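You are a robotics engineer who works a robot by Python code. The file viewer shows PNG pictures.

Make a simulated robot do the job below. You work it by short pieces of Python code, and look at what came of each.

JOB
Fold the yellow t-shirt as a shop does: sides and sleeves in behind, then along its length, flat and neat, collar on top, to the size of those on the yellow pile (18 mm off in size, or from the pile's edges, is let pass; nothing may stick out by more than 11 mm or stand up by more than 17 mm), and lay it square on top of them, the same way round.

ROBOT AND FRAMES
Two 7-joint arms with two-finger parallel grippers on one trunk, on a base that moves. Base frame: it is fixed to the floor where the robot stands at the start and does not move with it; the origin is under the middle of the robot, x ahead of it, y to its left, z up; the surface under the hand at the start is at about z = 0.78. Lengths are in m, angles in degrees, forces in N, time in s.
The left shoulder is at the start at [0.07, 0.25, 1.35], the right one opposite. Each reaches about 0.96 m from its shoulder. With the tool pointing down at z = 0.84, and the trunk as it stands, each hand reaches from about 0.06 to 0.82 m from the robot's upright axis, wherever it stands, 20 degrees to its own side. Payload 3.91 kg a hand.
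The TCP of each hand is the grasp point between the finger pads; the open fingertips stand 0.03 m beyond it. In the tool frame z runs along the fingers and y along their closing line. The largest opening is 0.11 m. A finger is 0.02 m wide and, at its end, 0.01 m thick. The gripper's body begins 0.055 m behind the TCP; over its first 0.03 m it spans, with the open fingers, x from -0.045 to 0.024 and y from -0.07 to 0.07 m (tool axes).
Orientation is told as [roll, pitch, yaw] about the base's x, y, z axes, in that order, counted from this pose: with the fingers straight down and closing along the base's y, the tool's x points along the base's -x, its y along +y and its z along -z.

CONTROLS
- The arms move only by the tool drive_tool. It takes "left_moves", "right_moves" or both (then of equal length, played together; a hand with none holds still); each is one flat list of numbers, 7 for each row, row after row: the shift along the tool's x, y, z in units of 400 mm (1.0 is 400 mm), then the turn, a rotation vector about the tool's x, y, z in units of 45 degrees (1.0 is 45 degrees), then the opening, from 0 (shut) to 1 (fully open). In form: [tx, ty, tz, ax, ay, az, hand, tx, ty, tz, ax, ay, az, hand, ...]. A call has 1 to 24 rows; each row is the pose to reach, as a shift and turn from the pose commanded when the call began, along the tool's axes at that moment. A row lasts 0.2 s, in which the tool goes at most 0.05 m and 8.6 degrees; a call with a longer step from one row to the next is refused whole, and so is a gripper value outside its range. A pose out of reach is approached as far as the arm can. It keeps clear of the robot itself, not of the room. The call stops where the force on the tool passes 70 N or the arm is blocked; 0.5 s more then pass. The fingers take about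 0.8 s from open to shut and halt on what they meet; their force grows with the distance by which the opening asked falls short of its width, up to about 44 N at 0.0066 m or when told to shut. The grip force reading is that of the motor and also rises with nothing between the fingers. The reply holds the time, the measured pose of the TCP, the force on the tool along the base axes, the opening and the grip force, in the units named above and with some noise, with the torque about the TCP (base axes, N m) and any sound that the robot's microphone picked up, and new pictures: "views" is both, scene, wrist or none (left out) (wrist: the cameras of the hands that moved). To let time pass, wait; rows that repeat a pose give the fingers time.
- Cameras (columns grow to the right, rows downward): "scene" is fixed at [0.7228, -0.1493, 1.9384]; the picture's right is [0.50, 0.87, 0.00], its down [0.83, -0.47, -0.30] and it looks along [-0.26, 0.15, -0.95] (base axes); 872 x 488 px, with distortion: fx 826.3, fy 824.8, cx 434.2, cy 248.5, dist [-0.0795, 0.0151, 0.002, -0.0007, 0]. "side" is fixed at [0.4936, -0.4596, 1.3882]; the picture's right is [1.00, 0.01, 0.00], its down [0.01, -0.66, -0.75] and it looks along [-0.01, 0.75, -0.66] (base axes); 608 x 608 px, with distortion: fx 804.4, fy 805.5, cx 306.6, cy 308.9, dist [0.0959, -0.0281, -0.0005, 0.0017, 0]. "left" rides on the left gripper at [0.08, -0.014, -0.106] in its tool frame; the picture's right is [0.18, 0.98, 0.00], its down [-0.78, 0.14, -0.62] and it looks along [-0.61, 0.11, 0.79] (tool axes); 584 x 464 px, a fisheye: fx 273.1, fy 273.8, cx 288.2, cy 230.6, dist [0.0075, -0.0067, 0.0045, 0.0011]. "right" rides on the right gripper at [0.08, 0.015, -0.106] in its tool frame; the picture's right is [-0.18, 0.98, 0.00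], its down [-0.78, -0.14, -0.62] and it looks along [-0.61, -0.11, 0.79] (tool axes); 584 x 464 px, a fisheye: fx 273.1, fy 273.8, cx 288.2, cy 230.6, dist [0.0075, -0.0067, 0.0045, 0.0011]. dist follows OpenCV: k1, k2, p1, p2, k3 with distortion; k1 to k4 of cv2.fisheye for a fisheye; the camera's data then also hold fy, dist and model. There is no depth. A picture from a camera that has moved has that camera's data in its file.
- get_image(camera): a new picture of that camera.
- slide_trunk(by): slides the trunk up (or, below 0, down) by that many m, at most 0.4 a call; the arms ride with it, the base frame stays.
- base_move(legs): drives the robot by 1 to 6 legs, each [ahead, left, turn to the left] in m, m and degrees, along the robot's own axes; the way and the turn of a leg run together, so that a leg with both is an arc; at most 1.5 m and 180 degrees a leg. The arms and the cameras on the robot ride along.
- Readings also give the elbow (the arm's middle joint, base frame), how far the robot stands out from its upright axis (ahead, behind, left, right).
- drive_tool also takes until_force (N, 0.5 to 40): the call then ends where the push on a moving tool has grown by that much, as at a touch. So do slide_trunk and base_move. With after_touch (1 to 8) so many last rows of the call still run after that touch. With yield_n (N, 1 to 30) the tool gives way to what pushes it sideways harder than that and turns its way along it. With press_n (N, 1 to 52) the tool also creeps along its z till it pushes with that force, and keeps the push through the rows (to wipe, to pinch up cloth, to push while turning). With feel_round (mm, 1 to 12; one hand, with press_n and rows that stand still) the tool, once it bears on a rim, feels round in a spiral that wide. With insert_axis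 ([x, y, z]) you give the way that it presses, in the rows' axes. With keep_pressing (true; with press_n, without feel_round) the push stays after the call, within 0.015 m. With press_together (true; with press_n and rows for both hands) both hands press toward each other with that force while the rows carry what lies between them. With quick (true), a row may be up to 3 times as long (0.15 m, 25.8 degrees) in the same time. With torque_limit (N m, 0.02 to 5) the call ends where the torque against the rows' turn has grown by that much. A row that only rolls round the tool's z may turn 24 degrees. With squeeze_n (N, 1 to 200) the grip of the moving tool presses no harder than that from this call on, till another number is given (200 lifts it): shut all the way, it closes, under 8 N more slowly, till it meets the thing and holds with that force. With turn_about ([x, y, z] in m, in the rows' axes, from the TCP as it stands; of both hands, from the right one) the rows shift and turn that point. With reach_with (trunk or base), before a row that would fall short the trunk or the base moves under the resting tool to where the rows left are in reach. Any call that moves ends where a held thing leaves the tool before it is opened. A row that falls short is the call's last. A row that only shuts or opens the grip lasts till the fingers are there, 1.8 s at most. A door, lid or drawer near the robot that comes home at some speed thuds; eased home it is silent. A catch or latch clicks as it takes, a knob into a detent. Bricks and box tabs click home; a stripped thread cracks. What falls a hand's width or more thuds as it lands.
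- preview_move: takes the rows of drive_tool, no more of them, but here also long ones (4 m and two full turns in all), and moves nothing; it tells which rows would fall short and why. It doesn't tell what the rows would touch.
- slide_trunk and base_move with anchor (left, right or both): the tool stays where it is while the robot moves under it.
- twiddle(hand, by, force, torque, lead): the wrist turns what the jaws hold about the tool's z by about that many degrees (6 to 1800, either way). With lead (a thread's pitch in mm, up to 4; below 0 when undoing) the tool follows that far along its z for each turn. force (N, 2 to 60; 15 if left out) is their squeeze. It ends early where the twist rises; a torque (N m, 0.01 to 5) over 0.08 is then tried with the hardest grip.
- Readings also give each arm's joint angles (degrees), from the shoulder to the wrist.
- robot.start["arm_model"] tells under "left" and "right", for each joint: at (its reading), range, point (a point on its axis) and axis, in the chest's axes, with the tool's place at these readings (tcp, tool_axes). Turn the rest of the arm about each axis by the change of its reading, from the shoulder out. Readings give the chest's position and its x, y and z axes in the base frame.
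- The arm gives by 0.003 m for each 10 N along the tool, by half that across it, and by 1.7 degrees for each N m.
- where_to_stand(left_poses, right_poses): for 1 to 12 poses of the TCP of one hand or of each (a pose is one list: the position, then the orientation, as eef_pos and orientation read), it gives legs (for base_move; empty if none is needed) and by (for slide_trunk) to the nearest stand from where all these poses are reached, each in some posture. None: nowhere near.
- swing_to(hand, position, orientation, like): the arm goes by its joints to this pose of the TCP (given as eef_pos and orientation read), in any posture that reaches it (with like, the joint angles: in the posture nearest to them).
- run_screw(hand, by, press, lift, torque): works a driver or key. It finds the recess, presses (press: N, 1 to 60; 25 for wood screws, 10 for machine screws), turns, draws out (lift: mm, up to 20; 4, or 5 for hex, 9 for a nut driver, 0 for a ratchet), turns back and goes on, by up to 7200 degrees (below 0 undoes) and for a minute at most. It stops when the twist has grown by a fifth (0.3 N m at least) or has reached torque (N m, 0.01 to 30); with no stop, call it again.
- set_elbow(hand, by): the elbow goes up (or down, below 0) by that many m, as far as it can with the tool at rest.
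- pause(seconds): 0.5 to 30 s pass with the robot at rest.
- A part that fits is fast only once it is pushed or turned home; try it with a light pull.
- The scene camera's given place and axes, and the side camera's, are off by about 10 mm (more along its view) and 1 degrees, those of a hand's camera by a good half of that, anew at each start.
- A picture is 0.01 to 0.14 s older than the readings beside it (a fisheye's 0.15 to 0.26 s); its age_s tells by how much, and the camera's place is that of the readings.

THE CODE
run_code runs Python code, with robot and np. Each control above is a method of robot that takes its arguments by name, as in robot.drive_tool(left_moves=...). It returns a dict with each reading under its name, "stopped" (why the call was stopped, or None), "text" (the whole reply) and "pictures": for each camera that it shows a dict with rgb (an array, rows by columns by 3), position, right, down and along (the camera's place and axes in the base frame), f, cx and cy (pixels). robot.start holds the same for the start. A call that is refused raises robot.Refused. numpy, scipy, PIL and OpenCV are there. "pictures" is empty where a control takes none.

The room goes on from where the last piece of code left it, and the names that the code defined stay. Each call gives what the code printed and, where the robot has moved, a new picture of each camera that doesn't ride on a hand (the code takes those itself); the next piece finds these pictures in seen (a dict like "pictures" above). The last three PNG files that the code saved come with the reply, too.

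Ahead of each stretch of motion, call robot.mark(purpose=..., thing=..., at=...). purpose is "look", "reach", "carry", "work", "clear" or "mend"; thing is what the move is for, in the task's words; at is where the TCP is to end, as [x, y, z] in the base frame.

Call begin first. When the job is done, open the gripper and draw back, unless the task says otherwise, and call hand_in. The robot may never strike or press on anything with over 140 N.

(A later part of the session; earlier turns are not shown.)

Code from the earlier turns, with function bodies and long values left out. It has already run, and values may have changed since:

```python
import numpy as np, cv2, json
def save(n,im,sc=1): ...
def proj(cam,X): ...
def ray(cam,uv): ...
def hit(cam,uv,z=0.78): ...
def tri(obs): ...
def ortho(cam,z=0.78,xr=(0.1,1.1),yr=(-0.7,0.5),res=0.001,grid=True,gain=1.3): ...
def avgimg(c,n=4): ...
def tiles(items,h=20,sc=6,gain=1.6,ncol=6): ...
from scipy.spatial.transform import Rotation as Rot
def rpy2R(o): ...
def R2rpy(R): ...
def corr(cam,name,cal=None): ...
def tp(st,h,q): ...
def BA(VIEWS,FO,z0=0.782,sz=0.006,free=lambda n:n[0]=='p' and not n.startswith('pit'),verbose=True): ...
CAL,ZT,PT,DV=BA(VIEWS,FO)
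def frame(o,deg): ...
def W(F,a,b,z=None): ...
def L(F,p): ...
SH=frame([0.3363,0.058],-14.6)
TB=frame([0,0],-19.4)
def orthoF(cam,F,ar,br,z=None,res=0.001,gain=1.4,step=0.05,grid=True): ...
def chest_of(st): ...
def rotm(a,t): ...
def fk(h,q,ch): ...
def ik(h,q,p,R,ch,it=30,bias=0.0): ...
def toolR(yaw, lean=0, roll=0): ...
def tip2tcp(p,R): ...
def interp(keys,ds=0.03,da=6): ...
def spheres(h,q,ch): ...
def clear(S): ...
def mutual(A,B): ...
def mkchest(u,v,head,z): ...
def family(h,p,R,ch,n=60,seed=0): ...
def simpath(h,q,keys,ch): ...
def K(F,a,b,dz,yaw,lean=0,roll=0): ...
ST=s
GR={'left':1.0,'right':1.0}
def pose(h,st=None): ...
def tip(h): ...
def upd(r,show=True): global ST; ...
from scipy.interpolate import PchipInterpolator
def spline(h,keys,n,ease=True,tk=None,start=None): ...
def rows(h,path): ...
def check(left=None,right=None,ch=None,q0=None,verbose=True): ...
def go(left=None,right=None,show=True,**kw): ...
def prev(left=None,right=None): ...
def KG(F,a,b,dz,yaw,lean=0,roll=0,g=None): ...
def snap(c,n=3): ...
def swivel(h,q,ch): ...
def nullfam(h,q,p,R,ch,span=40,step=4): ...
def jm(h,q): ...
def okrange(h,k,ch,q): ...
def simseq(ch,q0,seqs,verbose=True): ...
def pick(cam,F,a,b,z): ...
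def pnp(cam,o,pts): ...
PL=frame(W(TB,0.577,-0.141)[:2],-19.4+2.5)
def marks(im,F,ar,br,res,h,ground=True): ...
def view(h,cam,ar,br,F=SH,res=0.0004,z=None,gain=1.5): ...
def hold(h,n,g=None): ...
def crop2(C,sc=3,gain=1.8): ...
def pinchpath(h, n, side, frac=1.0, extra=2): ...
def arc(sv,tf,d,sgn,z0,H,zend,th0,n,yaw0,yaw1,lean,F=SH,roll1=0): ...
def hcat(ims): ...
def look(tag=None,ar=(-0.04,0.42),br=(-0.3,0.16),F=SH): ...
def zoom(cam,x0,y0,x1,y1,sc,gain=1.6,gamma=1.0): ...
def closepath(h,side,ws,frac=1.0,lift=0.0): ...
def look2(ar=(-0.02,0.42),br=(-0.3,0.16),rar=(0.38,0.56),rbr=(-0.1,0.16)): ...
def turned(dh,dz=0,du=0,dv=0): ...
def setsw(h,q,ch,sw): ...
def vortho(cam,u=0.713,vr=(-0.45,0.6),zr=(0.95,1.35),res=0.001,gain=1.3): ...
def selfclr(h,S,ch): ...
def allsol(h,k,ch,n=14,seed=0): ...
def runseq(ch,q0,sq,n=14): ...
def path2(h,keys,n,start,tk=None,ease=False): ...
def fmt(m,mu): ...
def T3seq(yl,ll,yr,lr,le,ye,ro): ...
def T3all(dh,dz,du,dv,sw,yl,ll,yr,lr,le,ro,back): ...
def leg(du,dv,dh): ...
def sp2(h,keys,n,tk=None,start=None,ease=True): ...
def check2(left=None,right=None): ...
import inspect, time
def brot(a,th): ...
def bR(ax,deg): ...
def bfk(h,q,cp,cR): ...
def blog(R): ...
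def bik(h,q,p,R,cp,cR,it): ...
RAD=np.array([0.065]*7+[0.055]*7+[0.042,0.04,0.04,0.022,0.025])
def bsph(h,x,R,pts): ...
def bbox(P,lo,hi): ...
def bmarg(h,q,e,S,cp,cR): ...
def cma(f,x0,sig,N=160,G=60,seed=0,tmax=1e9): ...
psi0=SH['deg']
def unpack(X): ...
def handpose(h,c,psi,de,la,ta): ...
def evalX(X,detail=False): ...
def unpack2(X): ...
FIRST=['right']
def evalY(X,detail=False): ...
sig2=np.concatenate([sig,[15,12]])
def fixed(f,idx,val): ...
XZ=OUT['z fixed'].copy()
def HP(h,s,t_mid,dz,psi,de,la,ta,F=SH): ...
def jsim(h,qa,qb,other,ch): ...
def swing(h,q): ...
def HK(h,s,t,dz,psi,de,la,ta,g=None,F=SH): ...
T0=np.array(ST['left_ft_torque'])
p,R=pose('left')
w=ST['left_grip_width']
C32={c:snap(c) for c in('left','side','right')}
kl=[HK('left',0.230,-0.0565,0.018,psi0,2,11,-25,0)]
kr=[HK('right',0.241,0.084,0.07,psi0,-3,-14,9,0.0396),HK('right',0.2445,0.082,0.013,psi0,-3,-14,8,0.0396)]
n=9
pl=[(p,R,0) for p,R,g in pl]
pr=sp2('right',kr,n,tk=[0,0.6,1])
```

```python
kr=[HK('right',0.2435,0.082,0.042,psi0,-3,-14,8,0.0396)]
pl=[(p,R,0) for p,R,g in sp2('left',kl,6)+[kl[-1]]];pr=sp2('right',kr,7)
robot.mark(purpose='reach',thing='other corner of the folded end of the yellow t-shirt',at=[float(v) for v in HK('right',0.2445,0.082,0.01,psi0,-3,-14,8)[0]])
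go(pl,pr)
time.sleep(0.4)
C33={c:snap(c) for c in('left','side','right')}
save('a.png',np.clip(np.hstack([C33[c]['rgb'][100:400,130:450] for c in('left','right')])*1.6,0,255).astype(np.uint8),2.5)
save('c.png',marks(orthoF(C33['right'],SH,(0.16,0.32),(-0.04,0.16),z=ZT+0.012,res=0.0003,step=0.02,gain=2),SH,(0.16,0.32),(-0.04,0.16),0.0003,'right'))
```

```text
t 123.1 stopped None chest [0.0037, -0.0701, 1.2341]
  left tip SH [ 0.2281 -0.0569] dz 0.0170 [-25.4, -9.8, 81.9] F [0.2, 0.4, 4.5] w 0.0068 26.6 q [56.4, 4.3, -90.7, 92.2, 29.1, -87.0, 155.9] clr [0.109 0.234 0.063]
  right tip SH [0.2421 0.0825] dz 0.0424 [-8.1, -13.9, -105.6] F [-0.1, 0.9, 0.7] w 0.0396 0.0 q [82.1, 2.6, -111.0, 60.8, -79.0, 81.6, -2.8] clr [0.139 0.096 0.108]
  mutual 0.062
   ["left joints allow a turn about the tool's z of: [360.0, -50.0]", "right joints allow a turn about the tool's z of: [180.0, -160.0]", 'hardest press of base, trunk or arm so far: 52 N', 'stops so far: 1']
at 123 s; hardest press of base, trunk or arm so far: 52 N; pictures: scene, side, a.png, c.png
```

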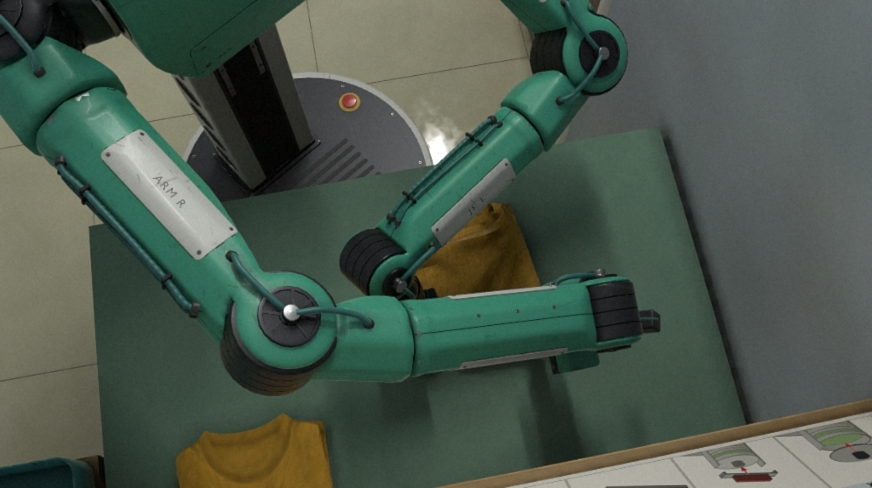

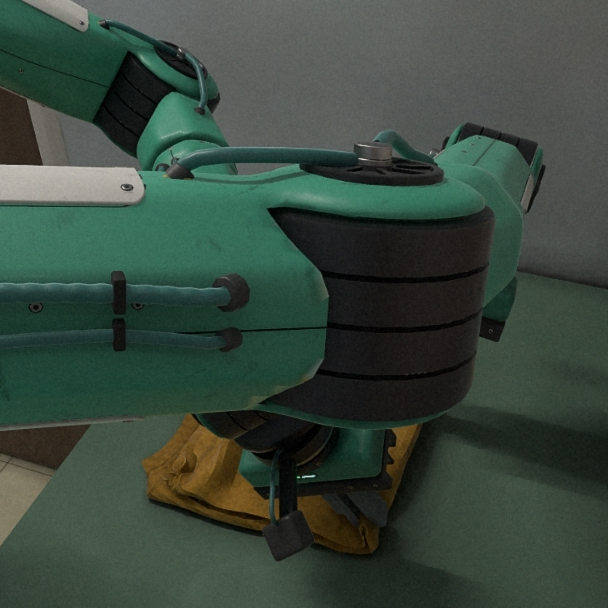

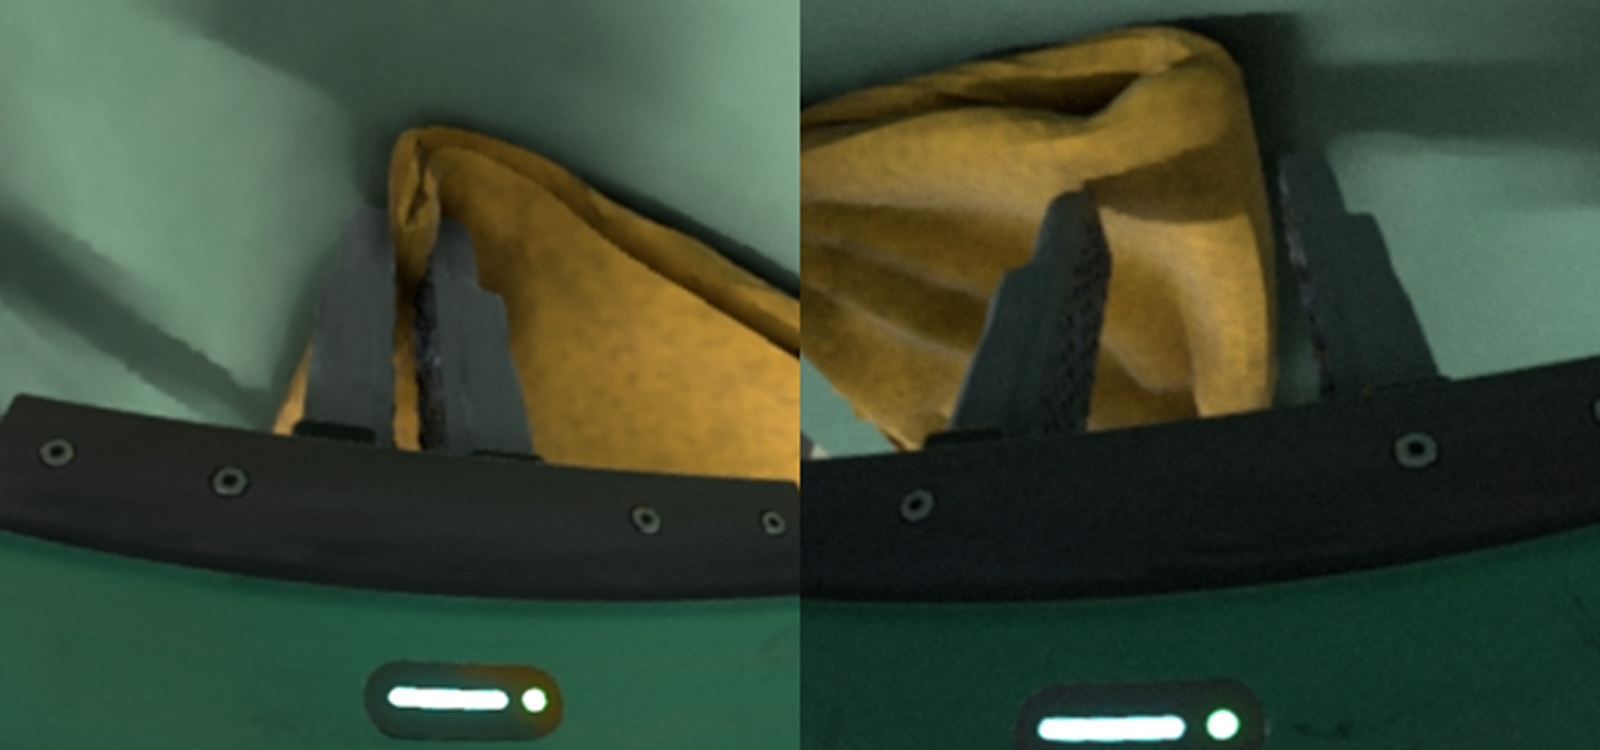

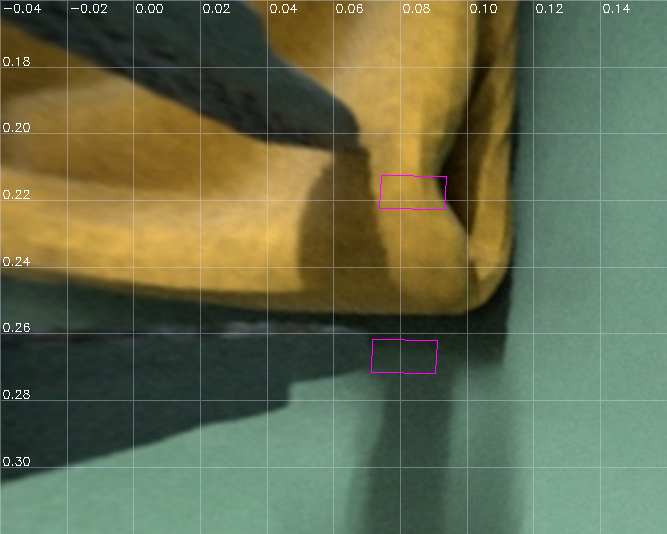

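```python
kr=[HK('right',0.2435,0.081,0.011,psi0,-3,-14,8,0.0396)]
go(right=sp2('right',kr,3))
print('tool y in SH',pose('right')[1][:2,1]@SH['e1'])
robot.mark(purpose='work',thing='pinch the folded end of the yellow t-shirt',at=[float(v) for v in pose('right')[0]])
go(right=hold('right',5),press_n=6)
p,R=pose('right');w=ST['right_grip_width']
print('finger corners dz',[[round(float((p+R@np.array([x,sg*(w/2+y),0.03]))[2]-ZT),4) for x in(-.01,.01) for y in(0,.01)] for sg in(-1,1)])
time.sleep(0.4)
C34={c:snap(c) for c in('left','right')}
save('a.png',np.clip(np.hstack([C34[c]['rgb'][100:400,130:450] for c in('left','right')])*1.6,0,255).astype(np.uint8),2.5)
```

```text
t 124.1 stopped None chest [0.0037, -0.0702, 1.2342]
  left tip SH [ 0.2281 -0.0566] dz 0.0173 [-25.3, -9.8, 81.9] F [-0.2, 0.0, 3.3] w 0.0068 27.4 q [56.4, 4.3, -90.7, 92.3, 29.2, -87.0, 155.8] clr [0.109 0.234 0.064]
  right tip SH [0.2443 0.0807] dz 0.0114 [-8.2, -13.8, -105.6] F [0.1, 0.8, 2.1] w 0.0396 0.0 q [79.3, 1.6, -111.8, 57.5, -80.0, 79.9, -4.5] clr [0.14  0.103 0.077]
  mutual 0.045
   ["right joints allow a turn about the tool's z of: [180.0, -160.0]", 'hardest press of base, trunk or arm so far: 52 N', 'stops so far: 1']
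tool y in SH 0.9890317213887247
t 125.2 stopped None chest [0.0034, -0.0703, 1.2341]
  left tip SH [ 0.2281 -0.0566] dz 0.0172 [-25.3, -9.8, 81.9] F [0.0, 0.2, 3.4] w 0.0068 27.2 q [56.4, 4.3, -90.7, 92.2, 29.2, -86.9, 155.8] clr [0.11  0.234 0.064]
  right tip SH [0.2438 0.0811] dz 0.0099 [-8.3, -13.8, -105.6] F [0.9, 0.5, 4.8] w 0.0396 0.0 q [79.1, 1.5, -111.8, 57.3, -80.0, 79.8, -4.6] clr [0.14  0.104 0.075]
  mutual 0.043
   ['left_mean force: [-0.06, 0.04, 3.48]', 'right_mean force: [0.6, 0.63, 3.91]', "right joints allow a turn about the tool's z of: [180.0, -160.0]", 'hardest press of base, trunk or arm so far: 52 N', 'stops so far: 1']
finger corners dz [[0.015, 0.0164, 0.0102, 0.0116], [0.0095, 0.0081, 0.0047, 0.0033]]
at 125 s; hardest press of base, trunk or arm so far: 52 N; pictures: scene, side, a.png
```

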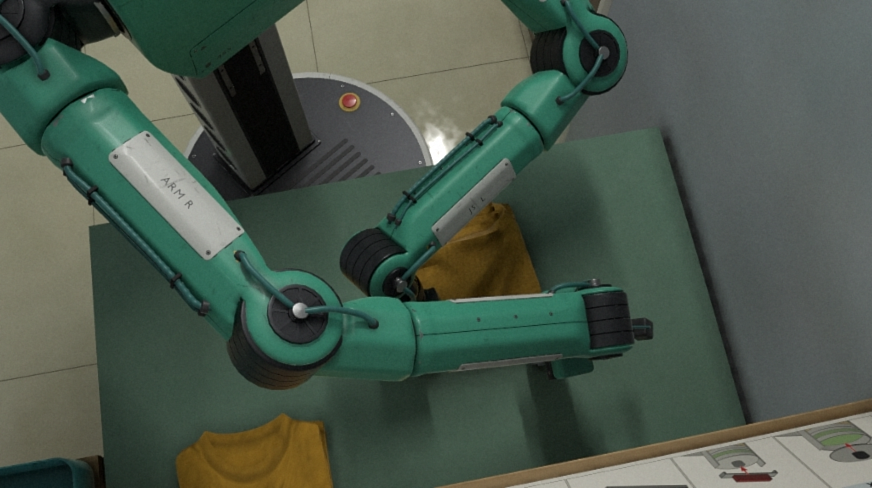

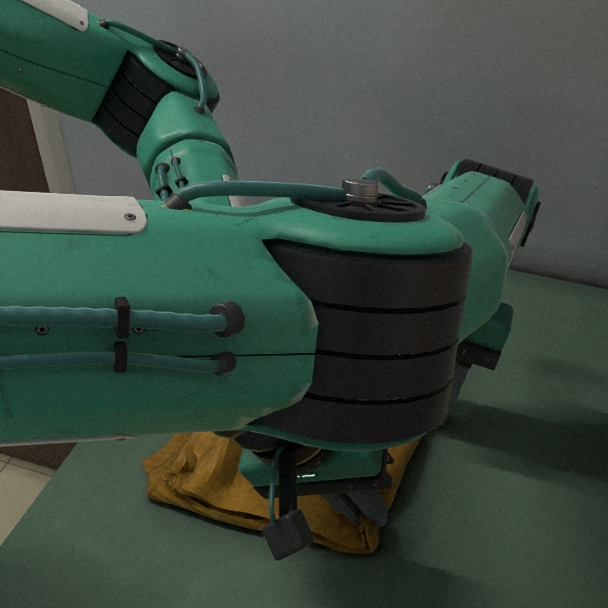

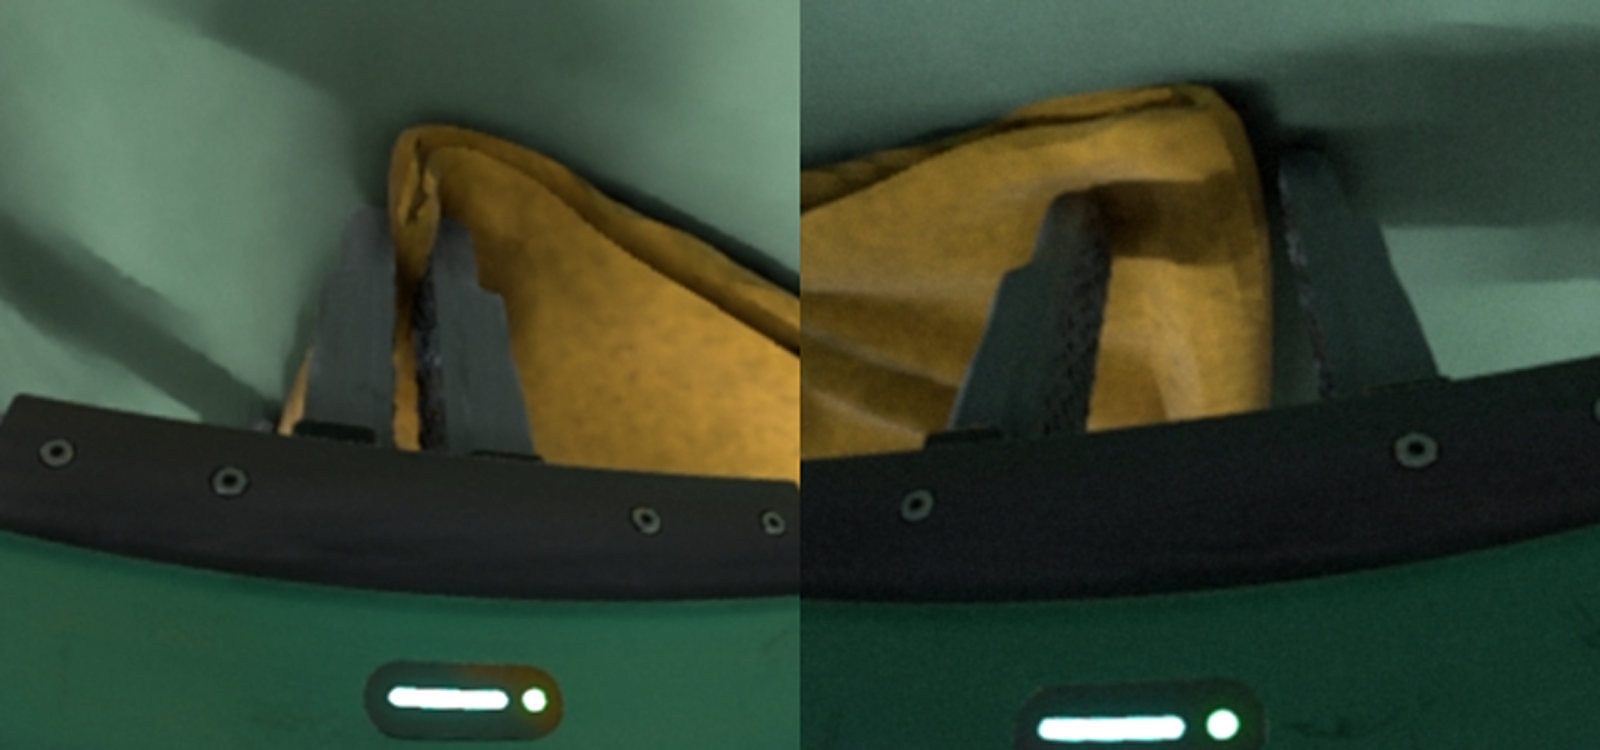

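```python
GR['right']=0.0396/0.11
go(right=closepath('right',-1,[0.035,0.031,0.027,0.023,0.019,0.015,0.011,0,0,0],0.85),press_n=6)
time.sleep(0.4)
C35={c:snap(c) for c in('left','right')}
save('a.png',np.clip(np.hstack([C35[c]['rgb'][60:400,60:450] for c in('left','right')])*1.6,0,255).astype(np.uint8),2.2)
```

```text
t 127.5 stopped None chest [0.0036, -0.0702, 1.2341]
  left tip SH [ 0.228  -0.0565] dz 0.0172 [-25.3, -9.8, 81.9] F [-0.1, 0.1, 3.7] w 0.0068 26.9 q [56.4, 4.3, -90.7, 92.3, 29.2, -87.0, 155.8] clr [0.11  0.234 0.064]
  right tip SH [0.2306 0.0816] dz 0.0123 [-8.2, -13.5, -105.9] F [2.8, 0.8, 5.3] w 0.0062 25.6 q [79.5, 2.0, -111.8, 60.3, -80.3, 79.2, -1.9] clr [0.142 0.101 0.078]
  mutual 0.041
   ['left_mean force: [-0.17, 0.13, 3.59]', 'right_mean force: [2.67, 0.75, 5.2]', "right joints allow a turn about the tool's z of: [180.0, -170.0]", 'hardest press of base, trunk or arm so far: 52 N', 'stops so far: 1']
at 128 s; hardest press of base, trunk or arm so far: 52 N; pictures: scene, side, a.png
```

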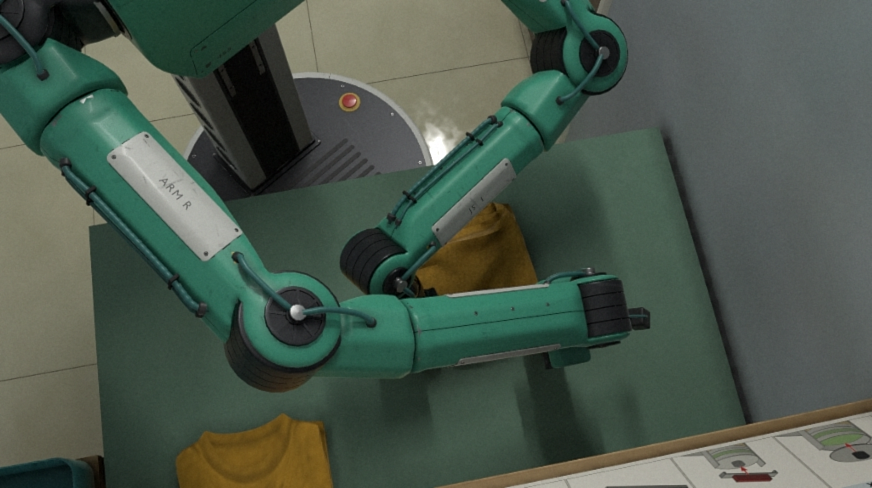

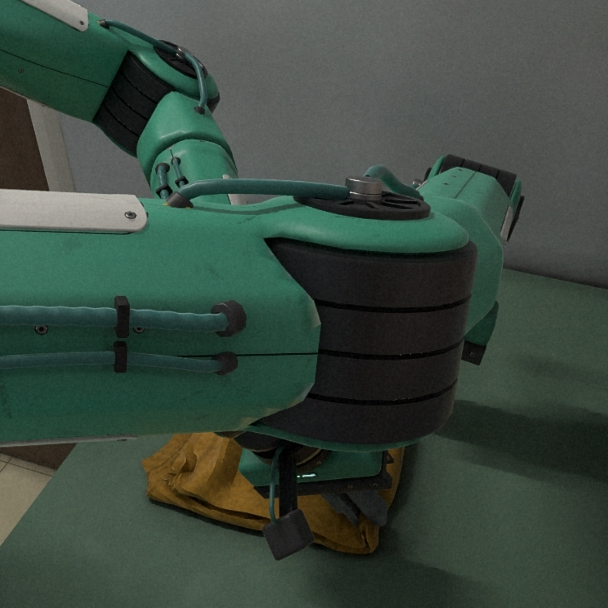

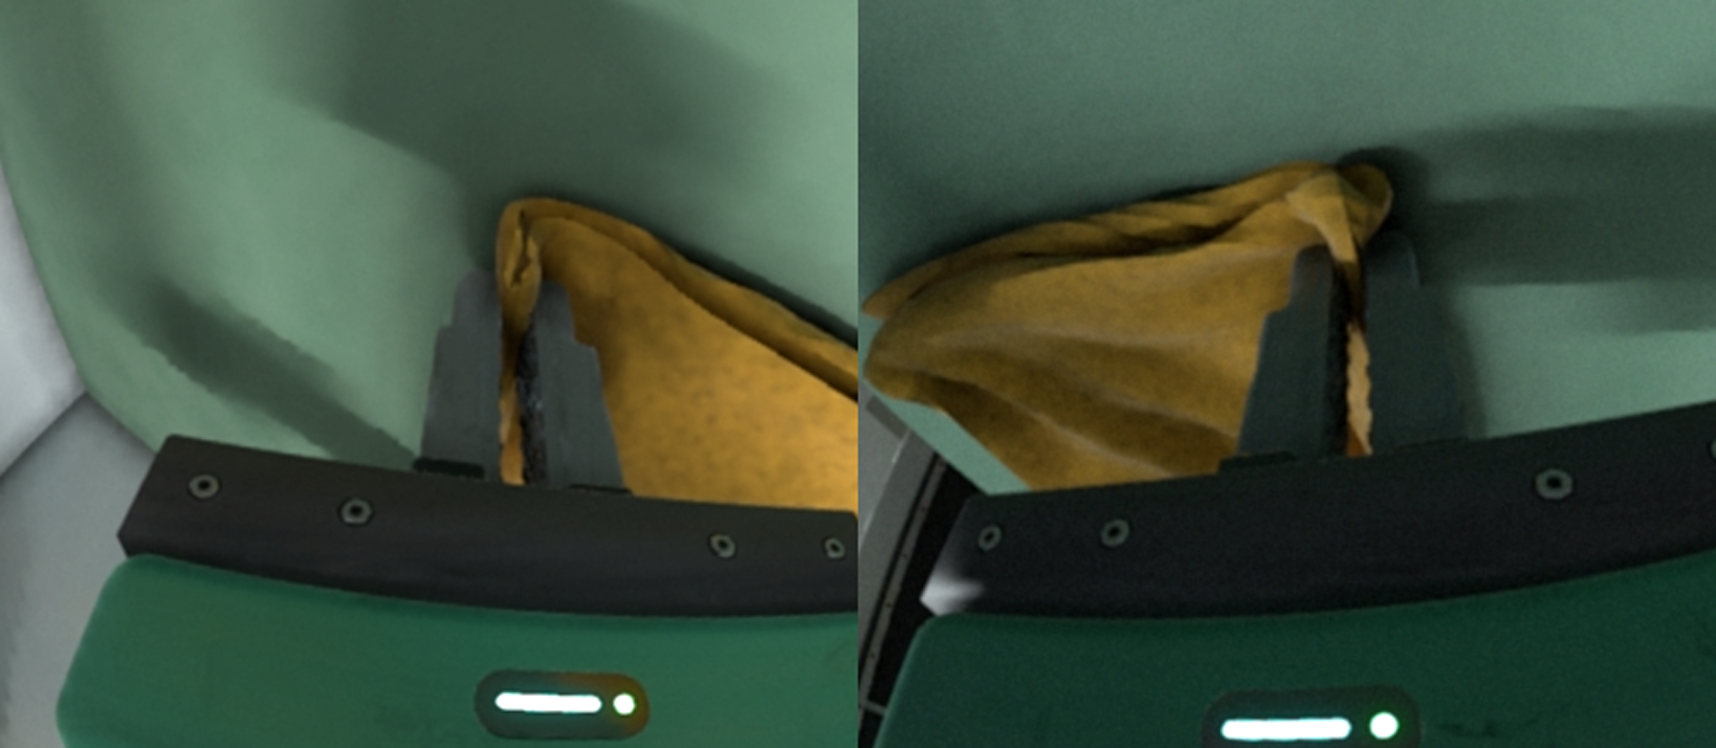

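```python
SIDE=np.array([0.4936,-0.4596,1.3882])
_bm=bmarg
def bmarg(h,q,e,S,cp,cR):
    m=_bm(h,q,e,S,cp,cR);m[:,5]=np.minimum(m[:,5],(np.linalg.norm(S-SIDE,axis=2)-RAD).min(1)-0.06);return m
DSP=0.138;G0=L(TB,W(SH,0.2295,0.0125))
def fromstate(X):
    X=X.copy();b=L(TB,np.array(ST['chest position']));X[:4]=[b[0],b[1],ST['robot x, y, heading'][2],ST['chest position'][2]];X[7]=0
    X[16:23]=ST['left_joint angles'];X[23]=2;X[24]=11;X[63]=-25
    X[39:46]=ST['right_joint angles'];X[46]=-3;X[47]=-14
    return X
FIX=[0,1,2,3,7]+list(range(16,25))+[63]+list(range(39,48))
X1=fromstate(XZ);FIRST[0]='left'
SOL={}
for nm,wt in(('a',[0,1.0e-5,1.2e-5,0.7e-5,0,1]),('b',[0,0.4e-5,0.4e-5,1.0e-5,0,1])):
    WT=wt;g=fixed(evalY,FIX,X1[FIX]);B=cma(g,X1,sig2*0.5,N=120,G=260,seed=3,tmax=40);print(nm);g(B[1][None],True);x=B[1].copy();x[FIX]=X1[FIX];SOL[nm]=x
```

```text
a
score -0.0133 min 0.0123 pen 0.0256 stand [ 0.027 -0.065 13.9    1.234] [  0.034   0.11  -27.914   0.   ] psi [   0.  -15.  -62. -108. -136. -162. -182. -182. -182.]
 c [[0.526, 0.198], [0.486, 0.194], [0.46, -0.005], [0.476, -0.007], [0.486, -0.114], [0.544, -0.126], [0.602, -0.14], [0.712, -0.135], [0.812, -0.131]]
 mut [0.042 0.058 0.069 0.09  0.09  0.099 0.1   0.104 0.086] min 0.042
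  left de 2 la [11.  8. 10. 14. 14. 18. 16. 15. 13.] ta [-25. -22. -13.   1.   1.  15.  28.  45.  29.] marg(err,j,el,wall,ledge,tab,self) [0.056 0.013 0.085 0.014 0.012 0.028 0.012]
     q0 [ 55.   4. -91.  90.  28. -85. 155.]
     q1 [  71.    9.  -75.  115.   54. -103.  145.]
     q3 [ 84.  -2. -79. 115.  75. -99.  69.]
     q6 [ 89.   5. -89. 104.  60. -79.   7.]
     q8 [  73.   -8. -100.   50.   59.  -49.  -22.]
  right de -3 la [-14. -16.  -6. -14. -14. -16. -20. -24. -16.] ta [ 7. 14. 37. 32. 32. 30. 31. 43. 32.] marg(err,j,el,wall,ledge,tab,self) [0.05  0.015 0.109 0.098 0.012 0.012 0.047]
     q0 [  78.    1. -113.   58.  -81.   79.   -2.]
     q1 [  96.   10. -100.   73.  -64.   93.   16.]
     q3 [100.  79. -99. 131. -79.  56.  95.]
     q6 [  99.   80. -102.  131. -106.   54.  146.]
     q8 [  82.   49. -113.   84. -112.   27.  143.]
b
score -0.0159 min 0.0111 pen 0.0270 stand [ 0.027 -0.065 13.9    1.234] [  0.018   0.109 -31.685   0.   ] psi [   0.  -15.  -60. -106. -137. -162. -182. -182. -182.]
 c [[0.526, 0.198], [0.49, 0.171], [0.454, 0.004], [0.46, 0.011], [0.453, -0.119], [0.526, -0.128], [0.602, -0.14], [0.712, -0.135], [0.812, -0.131]]
 mut [0.042 0.06  0.075 0.097 0.097 0.125 0.142 0.143 0.141] min 0.042
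  left de 2 la [11.  7.  9. 11. 11. 18. 22. 25. 23.] ta [-25. -22. -14.  -2.  -2.  11.  28.  48.  25.] marg(err,j,el,wall,ledge,tab,self) [0.047 0.012 0.089 0.031 0.011 0.028 0.011]
     q0 [ 55.   4. -91.  90.  28. -85. 155.]
     q1 [  71.    6.  -75.  113.   54. -103.  145.]
     q3 [  81.    2.  -77.  118.   78. -100.   71.]
     q6 [ 85.  12. -85. 107.  57. -76.   4.]
     q8 [ 72.   0. -97.  52.  71. -41. -33.]
  right de -3 la [-14. -15. -10. -21. -21. -29. -40. -39. -36.] ta [ 7. 14. 37. 34. 34. 34. 37. 46. 19.] marg(err,j,el,wall,ledge,tab,self) [0.056 0.028 0.106 0.098 0.011 0.012 0.047]
     q0 [  78.    1. -113.   58.  -81.   79.   -2.]
     q1 [  96.   13. -101.   77.  -64.   93.   17.]
     q3 [ 98.  76. -99. 128. -69.  53.  85.]
     q6 [  94.   79. -103.  121.  -79.   32.  112.]
     q8 [ 72.  39. -96.  57. -52.  44.  81.]
at 128 s; hardest press of base, trunk or arm so far: 52 N; pictures: none, as the robot has not moved
```

```python
WT=[0,0.7e-5,0.7e-5,0.8e-5,0,1];g=fixed(evalY,FIX,X1[FIX]);B=cma(g,(SOL['a']+SOL['b'])/2,sig2*0.3,N=120,G=200,seed=4,tmax=40);g(B[1][None],True);XF=B[1].copy();XF[FIX]=X1[FIX];dF=unpack2(XF[None])
def keyv(d,i):
    return np.array([*d['c'][0,i],d['psi'][0,i],d['left']['de'][0],d['left']['la'][0,i],d['left']['ta'][0,i],d['right']['de'][0],d['right']['la'][0,i],d['right']['ta'][0,i]])
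def curv():
    a,b=tip('left'),tip('right');d=(b-a)[:2];psi=np.degrees(np.arctan2(d[1],d[0]))-90;psi=(psi-30)%360-330
    v=[*L(TB,(a+b)/2),(a[2]+b[2])/2,psi]
    for h,sg in(('left',-1),('right',1)):
        e=Rot.from_matrix(bR('z',-psi)@pose(h)[1]@toolR(-sg*90).T).as_euler('ZYX',degrees=True);v+=[e[0],e[2],e[1]]
    return np.array(v)
def vposes(v):
    global DSP
    # keep the top inner corners of the two pinches no farther apart than when gripped
    top=lambda la:0.014*np.sin(np.radians(la))-0.01*np.cos(np.radians(la))
    keep=DSP;DSP=0.138+0.75*((top(11)+top(14))-(top(v[5])+top(-v[8])))
    o=[(*handpose(h,v[:3],v[3],*v[i:i+3]),0) for h,i in(('left',4),('right',7))];DSP=keep;return o
def vpath(keys,n,tk=None,ease=0.55):
    V=np.array([curv()]+list(keys));tk=np.linspace(0,1,len(V)) if tk is None else tk
    t=np.arange(1,n+1)/n;t=(1-ease)*t+ease*(3*t**2-2*t**3);P_=[vposes(v) for v in PchipInterpolator(tk,V)(t)]
    return [p[0] for p in P_],[p[1] for p in P_]
def chk3(pl,pr):
    check2(pl,pr);ch=chest_of(ST);Q,E=simpath('right',ST['right_joint angles'],[k[:2] for k in pr],ch)
    print('   side cam %.3f'%min((np.linalg.norm(spheres('right',q,ch)[:,:3]-SIDE,axis=1)-RAD).min() for q in Q))
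print(np.round(curv(),3));k1=keyv(dF,1);print(np.round(k1,3))
km=(curv()+k1)/2;km[3]=psi0-2
pl,pr=vpath([km,k1],12);chk3(pl,pr);prev(pl,pr)
```

```text
score -0.0150 min 0.0117 pen 0.0267 stand [ 0.027 -0.065 13.9    1.234] [  0.021   0.117 -28.771   0.   ] psi [   0.  -15.  -61. -107. -136. -162. -182. -182. -182.]
 c [[0.526, 0.198], [0.488, 0.186], [0.458, -0.002], [0.47, -0.005], [0.466, -0.109], [0.527, -0.126], [0.602, -0.14], [0.712, -0.135], [0.812, -0.131]]
 mut [0.042 0.058 0.071 0.093 0.093 0.109 0.119 0.122 0.106] min 0.042
  left de 2 la [11.  7.  9. 13. 13. 18. 17. 15. 15.] ta [-25. -22. -13.   0.   0.  13.  30.  46.  28.] marg(err,j,el,wall,ledge,tab,self) [0.054 0.013 0.073 0.02  0.012 0.028 0.012]
     q0 [ 55.   4. -91.  90.  28. -85. 155.]
     q1 [  71.    8.  -75.  114.   54. -103.  145.]
     q3 [ 83.  -1. -79. 116.  76. -99.  70.]
     q6 [ 88.   5. -89. 103.  57. -78.   7.]
     q8 [ 73.  -9. -99.  46.  63. -47. -27.]
  right de -3 la [-14. -15.  -8. -16. -16. -21. -29. -34. -25.] ta [ 7. 15. 37. 30. 30. 29. 31. 44. 29.] marg(err,j,el,wall,ledge,tab,self) [0.053 0.021 0.109 0.098 0.012 0.012 0.047]
     q0 [  78.    1. -113.   58.  -81.   79.   -2.]
     q1 [  95.   11. -100.   74.  -64.   93.   16.]
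     q3 [ 100.   78. -100.  130.  -75.   58.   93.]
     q6 [  98.   81. -102.  125.  -92.   44.  130.]
     q8 [  78.   48. -108.   74.  -77.   27.  106.]
[  0.525   0.198   0.791 -15.65    2.95   10.816 -24.905  -2.177 -13.634   7.972]
[  0.488   0.186   1.021 -29.6     2.      7.389 -21.677  -3.    -15.396  14.637]
left step 0.025 3.0 err 0.000 wall/ledge/table [0.062 0.182 0.071] q [  70.    8.  -74.  114.   54. -103.  144.]
right step 0.024 2.9 err 0.000 wall/ledge/table [0.14  0.067 0.089] q [  96.   11. -101.   74.  -63.   93.   15.]
mutual 0.039
   left jm 11 el 92 self 0.054 dq 2
   right jm 21 el 60 self 0.060 dq 2
   side cam 0.169
every row is in reach
at 129 s; hardest press of base, trunk or arm so far: 52 N; pictures: scene, side
```

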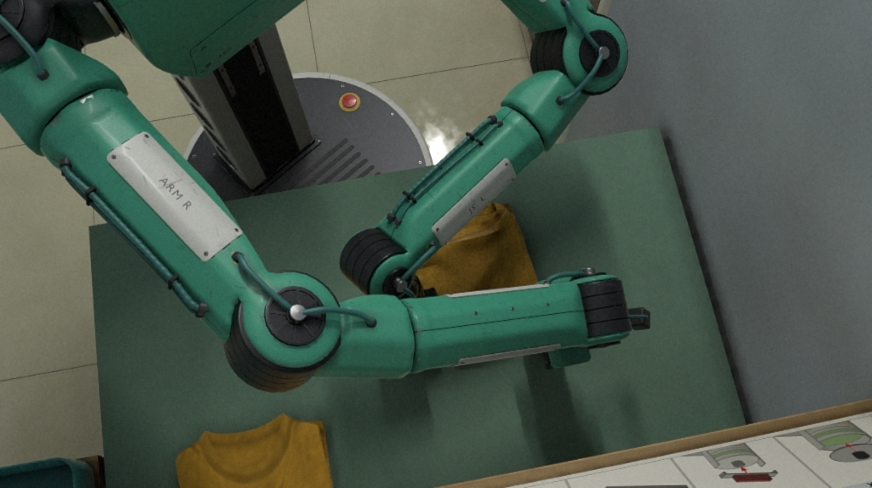

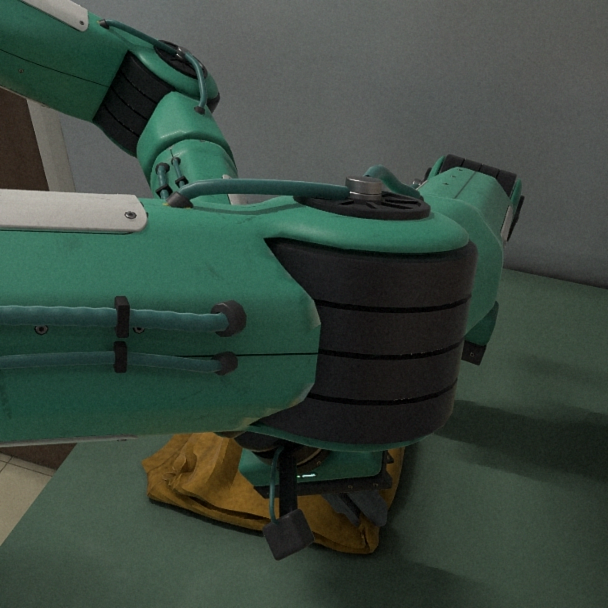

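```python
robot.mark(purpose='carry',thing='folded yellow t-shirt, turned over onto the yellow pile',at=[float(v) for v in W(PL,0.225,0.069,0.85)])
go(pl,pr)
time.sleep(0.4)
C36={c:snap(c) for c in('left','right','side')}
save('a.png',np.clip(np.hstack([C36[c]['rgb'] for c in('left','right')])*1.6,0,255).astype(np.uint8),1.5)
save('b.png',np.clip(C36['side']['rgb']*1.8,0,255).astype(np.uint8),1.6)
```

```text
t 132.2 stopped None chest [0.0041, -0.0702, 1.2337]
  left tip SH [ 0.1729 -0.0637] dz 0.2439 [-22.0, -6.9, 65.1] F [0.3, 0.4, -0.3] w 0.0066 26.9 q [70.4, 8.1, -74.1, 114.7, 53.4, -103.8, 144.8] clr [0.062 0.207 0.264]
  right tip SH [0.2083 0.0705] dz 0.2426 [-15.4, -15.0, -118.4] F [-0.4, 0.4, -0.4] w 0.0055 43.7 q [95.6, 11.0, -100.0, 74.8, -63.8, 93.1, 16.3] clr [0.164 0.065 0.301]
  mutual 0.059
   ["left joints allow a turn about the tool's z of: [330.0, -40.0]", "right joints allow a turn about the tool's z of: [180.0, -190.0]", 'hardest press of base, trunk or arm so far: 52 N', 'stops so far: 1']
at 133 s; hardest press of base, trunk or arm so far: 52 N; pictures: scene, side, a.png, b.png
```

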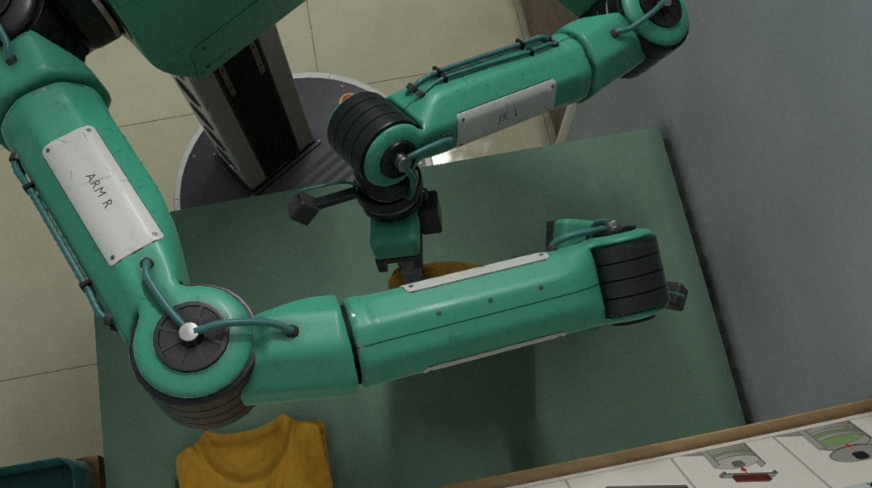

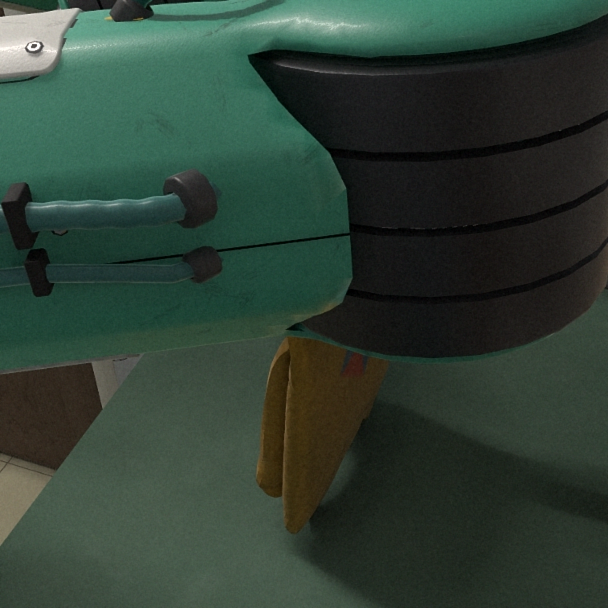

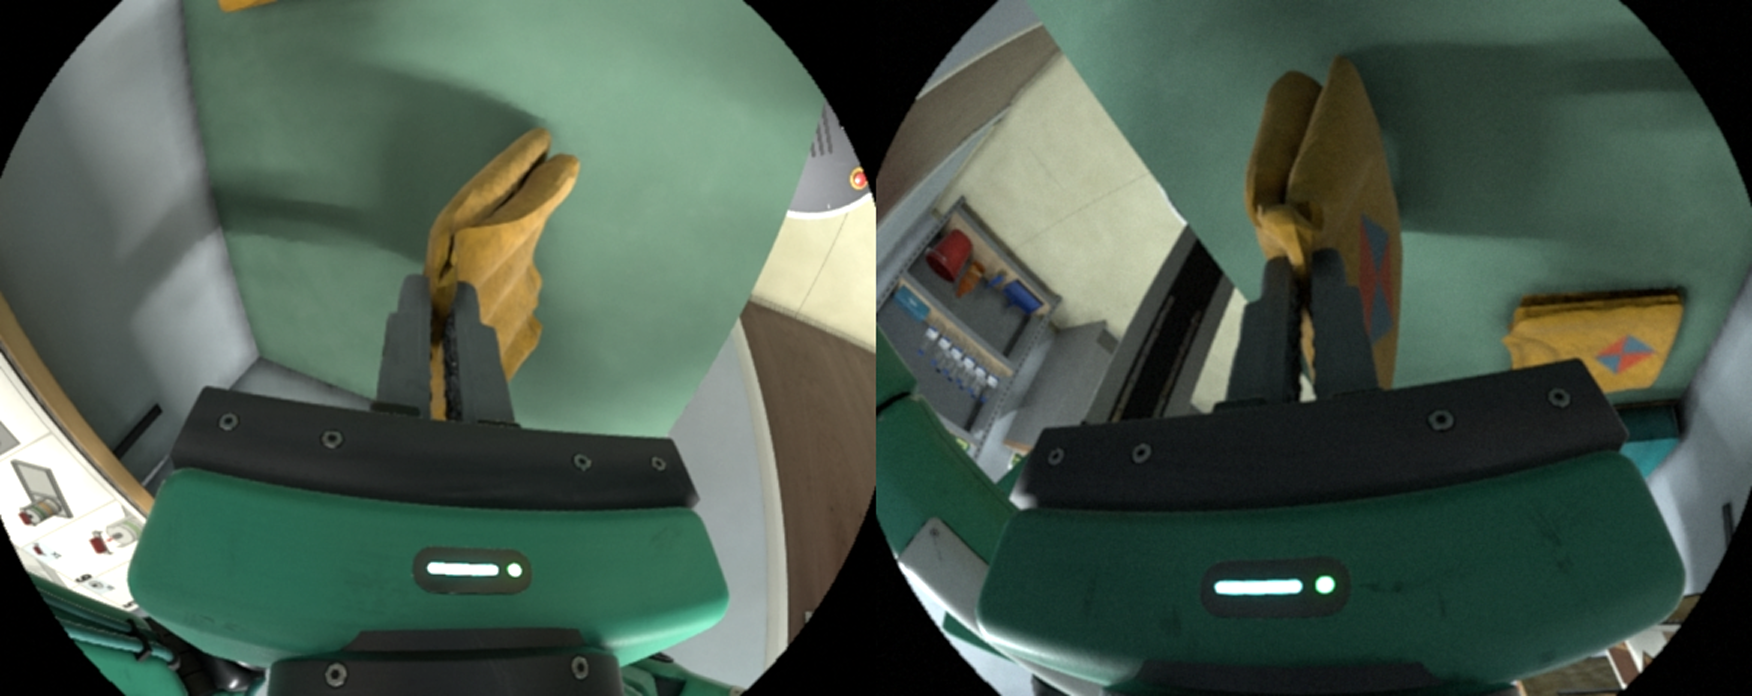

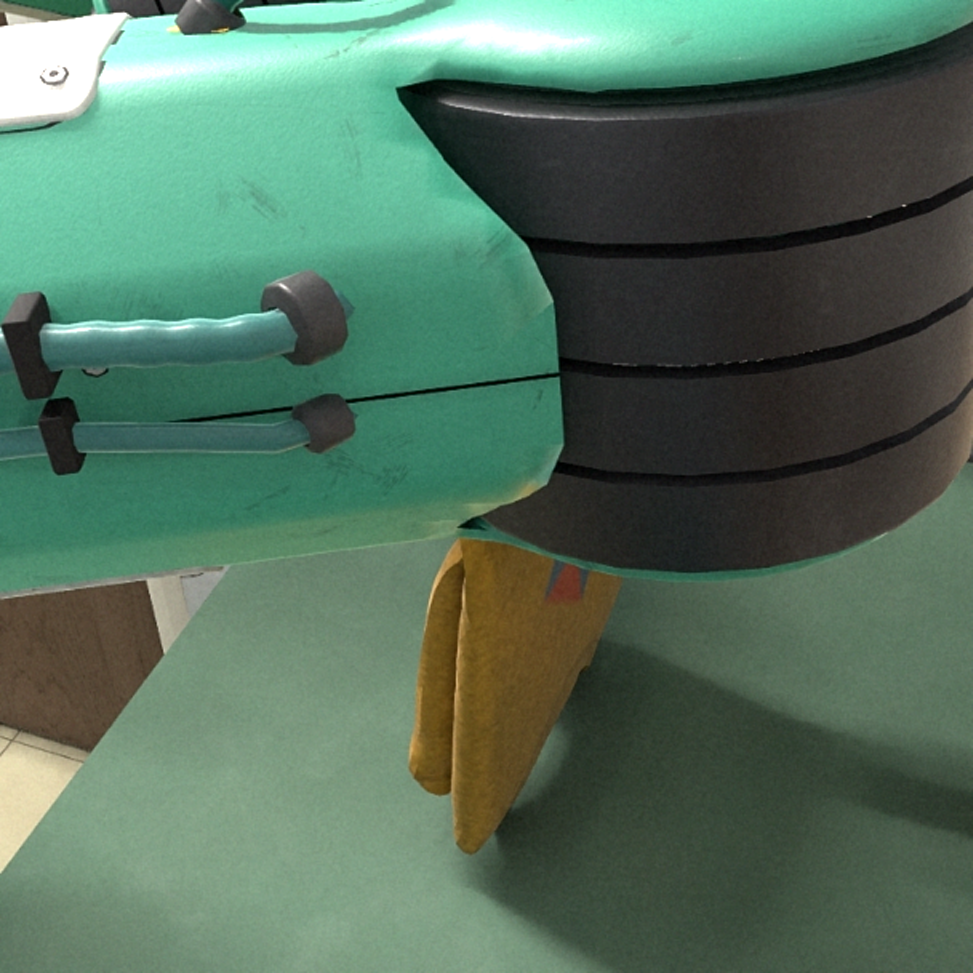

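```python
k2,k3=keyv(dF,2),keyv(dF,3)
pl,pr=vpath([k2,k3],19,tk=[0,0.55,1],ease=0.4);chk3(pl,pr);prev(pl,pr)
ch=chest_of(ST)
for h,pth in(('left',pl),('right',pr)):
    Q,E=simpath(h,ST[h+'_joint angles'],[k[:2] for k in pth],ch);print(np.round(Q[::3]))
Q3={h:simpath(h,ST[h+'_joint angles'],[k[:2] for k in pth],ch)[0][-1] for h,pth in(('left',pl),('right',pr))}
print('right elbow',np.round(L(TB,fk('right',Q3['right'],ch)[2][3]),3),np.round(fk('right',Q3['right'],ch)[2][3],3))
```

```text
left step 0.023 6.1 err 0.000 wall/ledge/table [0.071 0.209 0.265] q [  82.   -1.  -78.  116.   75. -101.   70.]
right step 0.029 6.0 err 0.000 wall/ledge/table [0.187 0.027 0.299] q [ 99.  77. -98. 130. -76.  58.  93.]
mutual 0.066
   left jm 9 el 114 self 0.038 dq 6
   right jm 14 el 78 self 0.084 dq 6
   side cam 0.073
every row is in reach
[[  71.    7.  -74.  115.   54. -104.  144.]
 [  72.    0.  -76.  116.   57. -105.  141.]
 [  73.   -6.  -77.  115.   62. -105.  134.]
 [  75.   -8.  -77.  115.   67. -104.  121.]
 [  78.   -6.  -76.  116.   72. -103.  103.]
 [  80.   -3.  -77.  116.   75. -102.   85.]
 [  82.   -1.  -78.  116.   75. -101.   70.]]
[[ 95.  15. -99.  78. -63.  91.  18.]
 [ 94.  32. -96.  94. -59.  83.  26.]
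 [ 93.  50. -95. 108. -58.  73.  34.]
 [ 93.  63. -95. 118. -60.  64.  45.]
 [ 95.  70. -96. 124. -66.  58.  62.]
 [ 98.  75. -98. 128. -72.  56.  79.]
 [ 99.  77. -98. 130. -76.  58.  93.]]
right elbow [ 0.518 -0.504] [ 0.321 -0.648  1.248]
at 134 s; hardest press of base, trunk or arm so far: 52 N; pictures: scene, side
```

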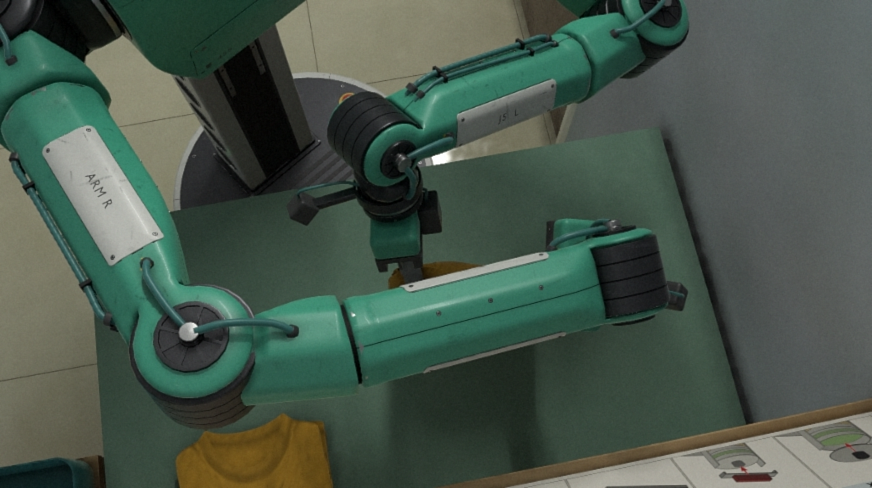

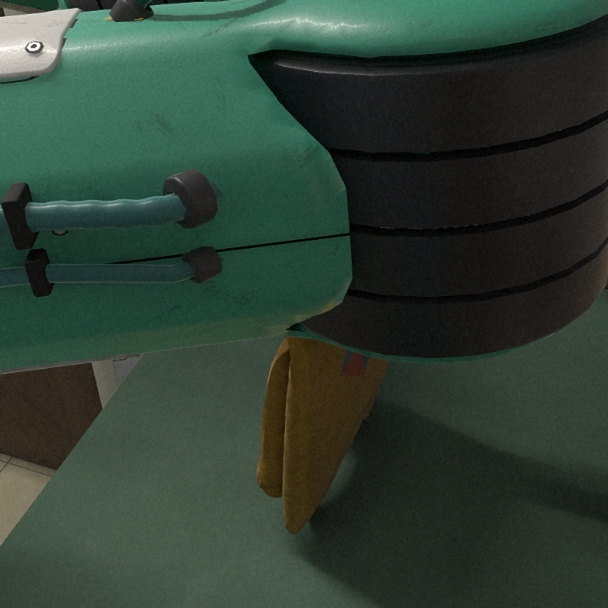

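```python
k2=keyv(dF,2);k3=keyv(dF,3);k2[9]=32;k3[9]=28;k2[6]=-16;k2[1]+=0.01
pl,pr=vpath([k2,k3],19,tk=[0,0.55,1],ease=0.4);chk3(pl,pr)
Q,E=simpath('right',ST['right_joint angles'],[k[:2] for k in pr],chest_of(ST))
ok=min(clear(spheres('right',q,chest_of(ST)))[1] for q in Q)>0.033 and min((np.linalg.norm(spheres('right',q,chest_of(ST))[:,:3]-SIDE,axis=1)-RAD).min() for q in Q)>0.055
print(ok)
if ok:
    go(pl,pr)
    time.sleep(0.4)
    C37={c:snap(c) for c in('left','right','side','scene')}
    save('a.png',np.clip(np.hstack([C37[c]['rgb'] for c in('left','right')])*1.6,0,255).astype(np.uint8),1.5)
```

```text
left step 0.022 6.2 err 0.000 wall/ledge/table [0.069 0.21  0.264] q [  82.   -1.  -78.  116.   75. -100.   70.]
right step 0.026 5.9 err 0.000 wall/ledge/table [0.186 0.027 0.3  ] q [ 101.   76. -100.  129.  -75.   59.   94.]
mutual 0.067
   left jm 11 el 114 self 0.044 dq 6
   right jm 14 el 78 self 0.083 dq 5
   side cam 0.067
False
at 134 s; hardest press of base, trunk or arm so far: 52 N; pictures: none, as the robot has not moved
```

```python
def ledgeinfo(h,pth):
    ch=chest_of(ST);Q,E=simpath(h,ST[h+'_joint angles'],[k[:2] for k in pth],ch);o=[]
    for q in Q:
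        S=spheres(h,q,ch);uv=L(TB,S[:,:3]);d=np.hypot(np.maximum(0.71-uv[:,0],0),np.maximum(1.10-S[:,2],0))-S[:,3];o.append('%d:%.3f'%(d.argmin(),d.min()))
    print(h,' '.join(o))
ledgeinfo('right',pr)
k3[0]-=0.012;k2[0]-=0.003
pl,pr=vpath([k2,k3],19,tk=[0,0.55,1],ease=0.4);chk3(pl,pr);ledgeinfo('right',pr)
```

```text
right 6:0.055 6:0.044 6:0.035 6:0.029 6:0.027 6:0.029 6:0.034 6:0.042 17:0.045 17:0.042 17:0.040 17:0.039 17:0.039 17:0.040 17:0.042 17:0.044 17:0.047 17:0.050 17:0.052
left step 0.022 6.2 err 0.000 wall/ledge/table [0.069 0.21  0.264] q [  82.   -1.  -78.  118.   76. -101.   72.]
right step 0.026 5.9 err 0.000 wall/ledge/table [0.186 0.027 0.3  ] q [ 101.   77. -100.  131.  -76.   59.   96.]
mutual 0.067
   left jm 11 el 114 self 0.044 dq 6
   right jm 12 el 78 self 0.083 dq 5
   side cam 0.067
right 6:0.055 6:0.044 6:0.035 6:0.029 6:0.027 6:0.029 6:0.034 6:0.042 17:0.048 17:0.045 17:0.043 17:0.042 17:0.043 17:0.045 17:0.048 17:0.052 17:0.056 17:0.060 17:0.064
at 134 s; hardest press of base, trunk or arm so far: 52 N; pictures: none, as the robot has not moved
```

```python
go(pl,pr)
time.sleep(0.4)
C37={c:snap(c) for c in('left','right','side','scene')}
save('a.png',np.clip(np.hstack([C37[c]['rgb'] for c in('left','right')])*1.6,0,255).astype(np.uint8),1.5)
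```

```text
t 135.9 stopped stopped in row 9 (right hand): the arm was blocked; the commanded pose is now the measured one chest [-0.0026, -0.0639, 1.2311]
  left tip SH [ 0.0959 -0.1886] dz 0.2694 [-18.9, -7.7, 34.2] F [0.0, 0.3, -0.2] w 0.0066 26.2 q [76.4, -4.2, -78.1, 117.5, 64.1, -100.5, 133.7] clr [0.126 0.27  0.301]
  right tip SH [ 0.1936 -0.0897] dz 0.2700 [-29.5, -7.7, -148.6] F [0.2, 0.4, 0.4] w 0.0055 44.1 q [96.0, 49.3, -97.0, 110.2, -59.5, 72.0, 39.5] clr [0.408 0.047 0.312]
  mutual 0.073
   ["left joints allow a turn about the tool's z of: [310.0, -40.0]", "right joints allow a turn about the tool's z of: [160.0, -220.0]", 'the right forearm leant on something, up to 50 N', 'hardest press of base, trunk or arm so far: 52 N', 'stops so far: 2', 'stopped in row 9 (right hand): the arm was blocked; the commanded pose is now the measured one']
at 137 s; hardest press of base, trunk or arm so far: 52 N; pictures: scene, side, a.png
```

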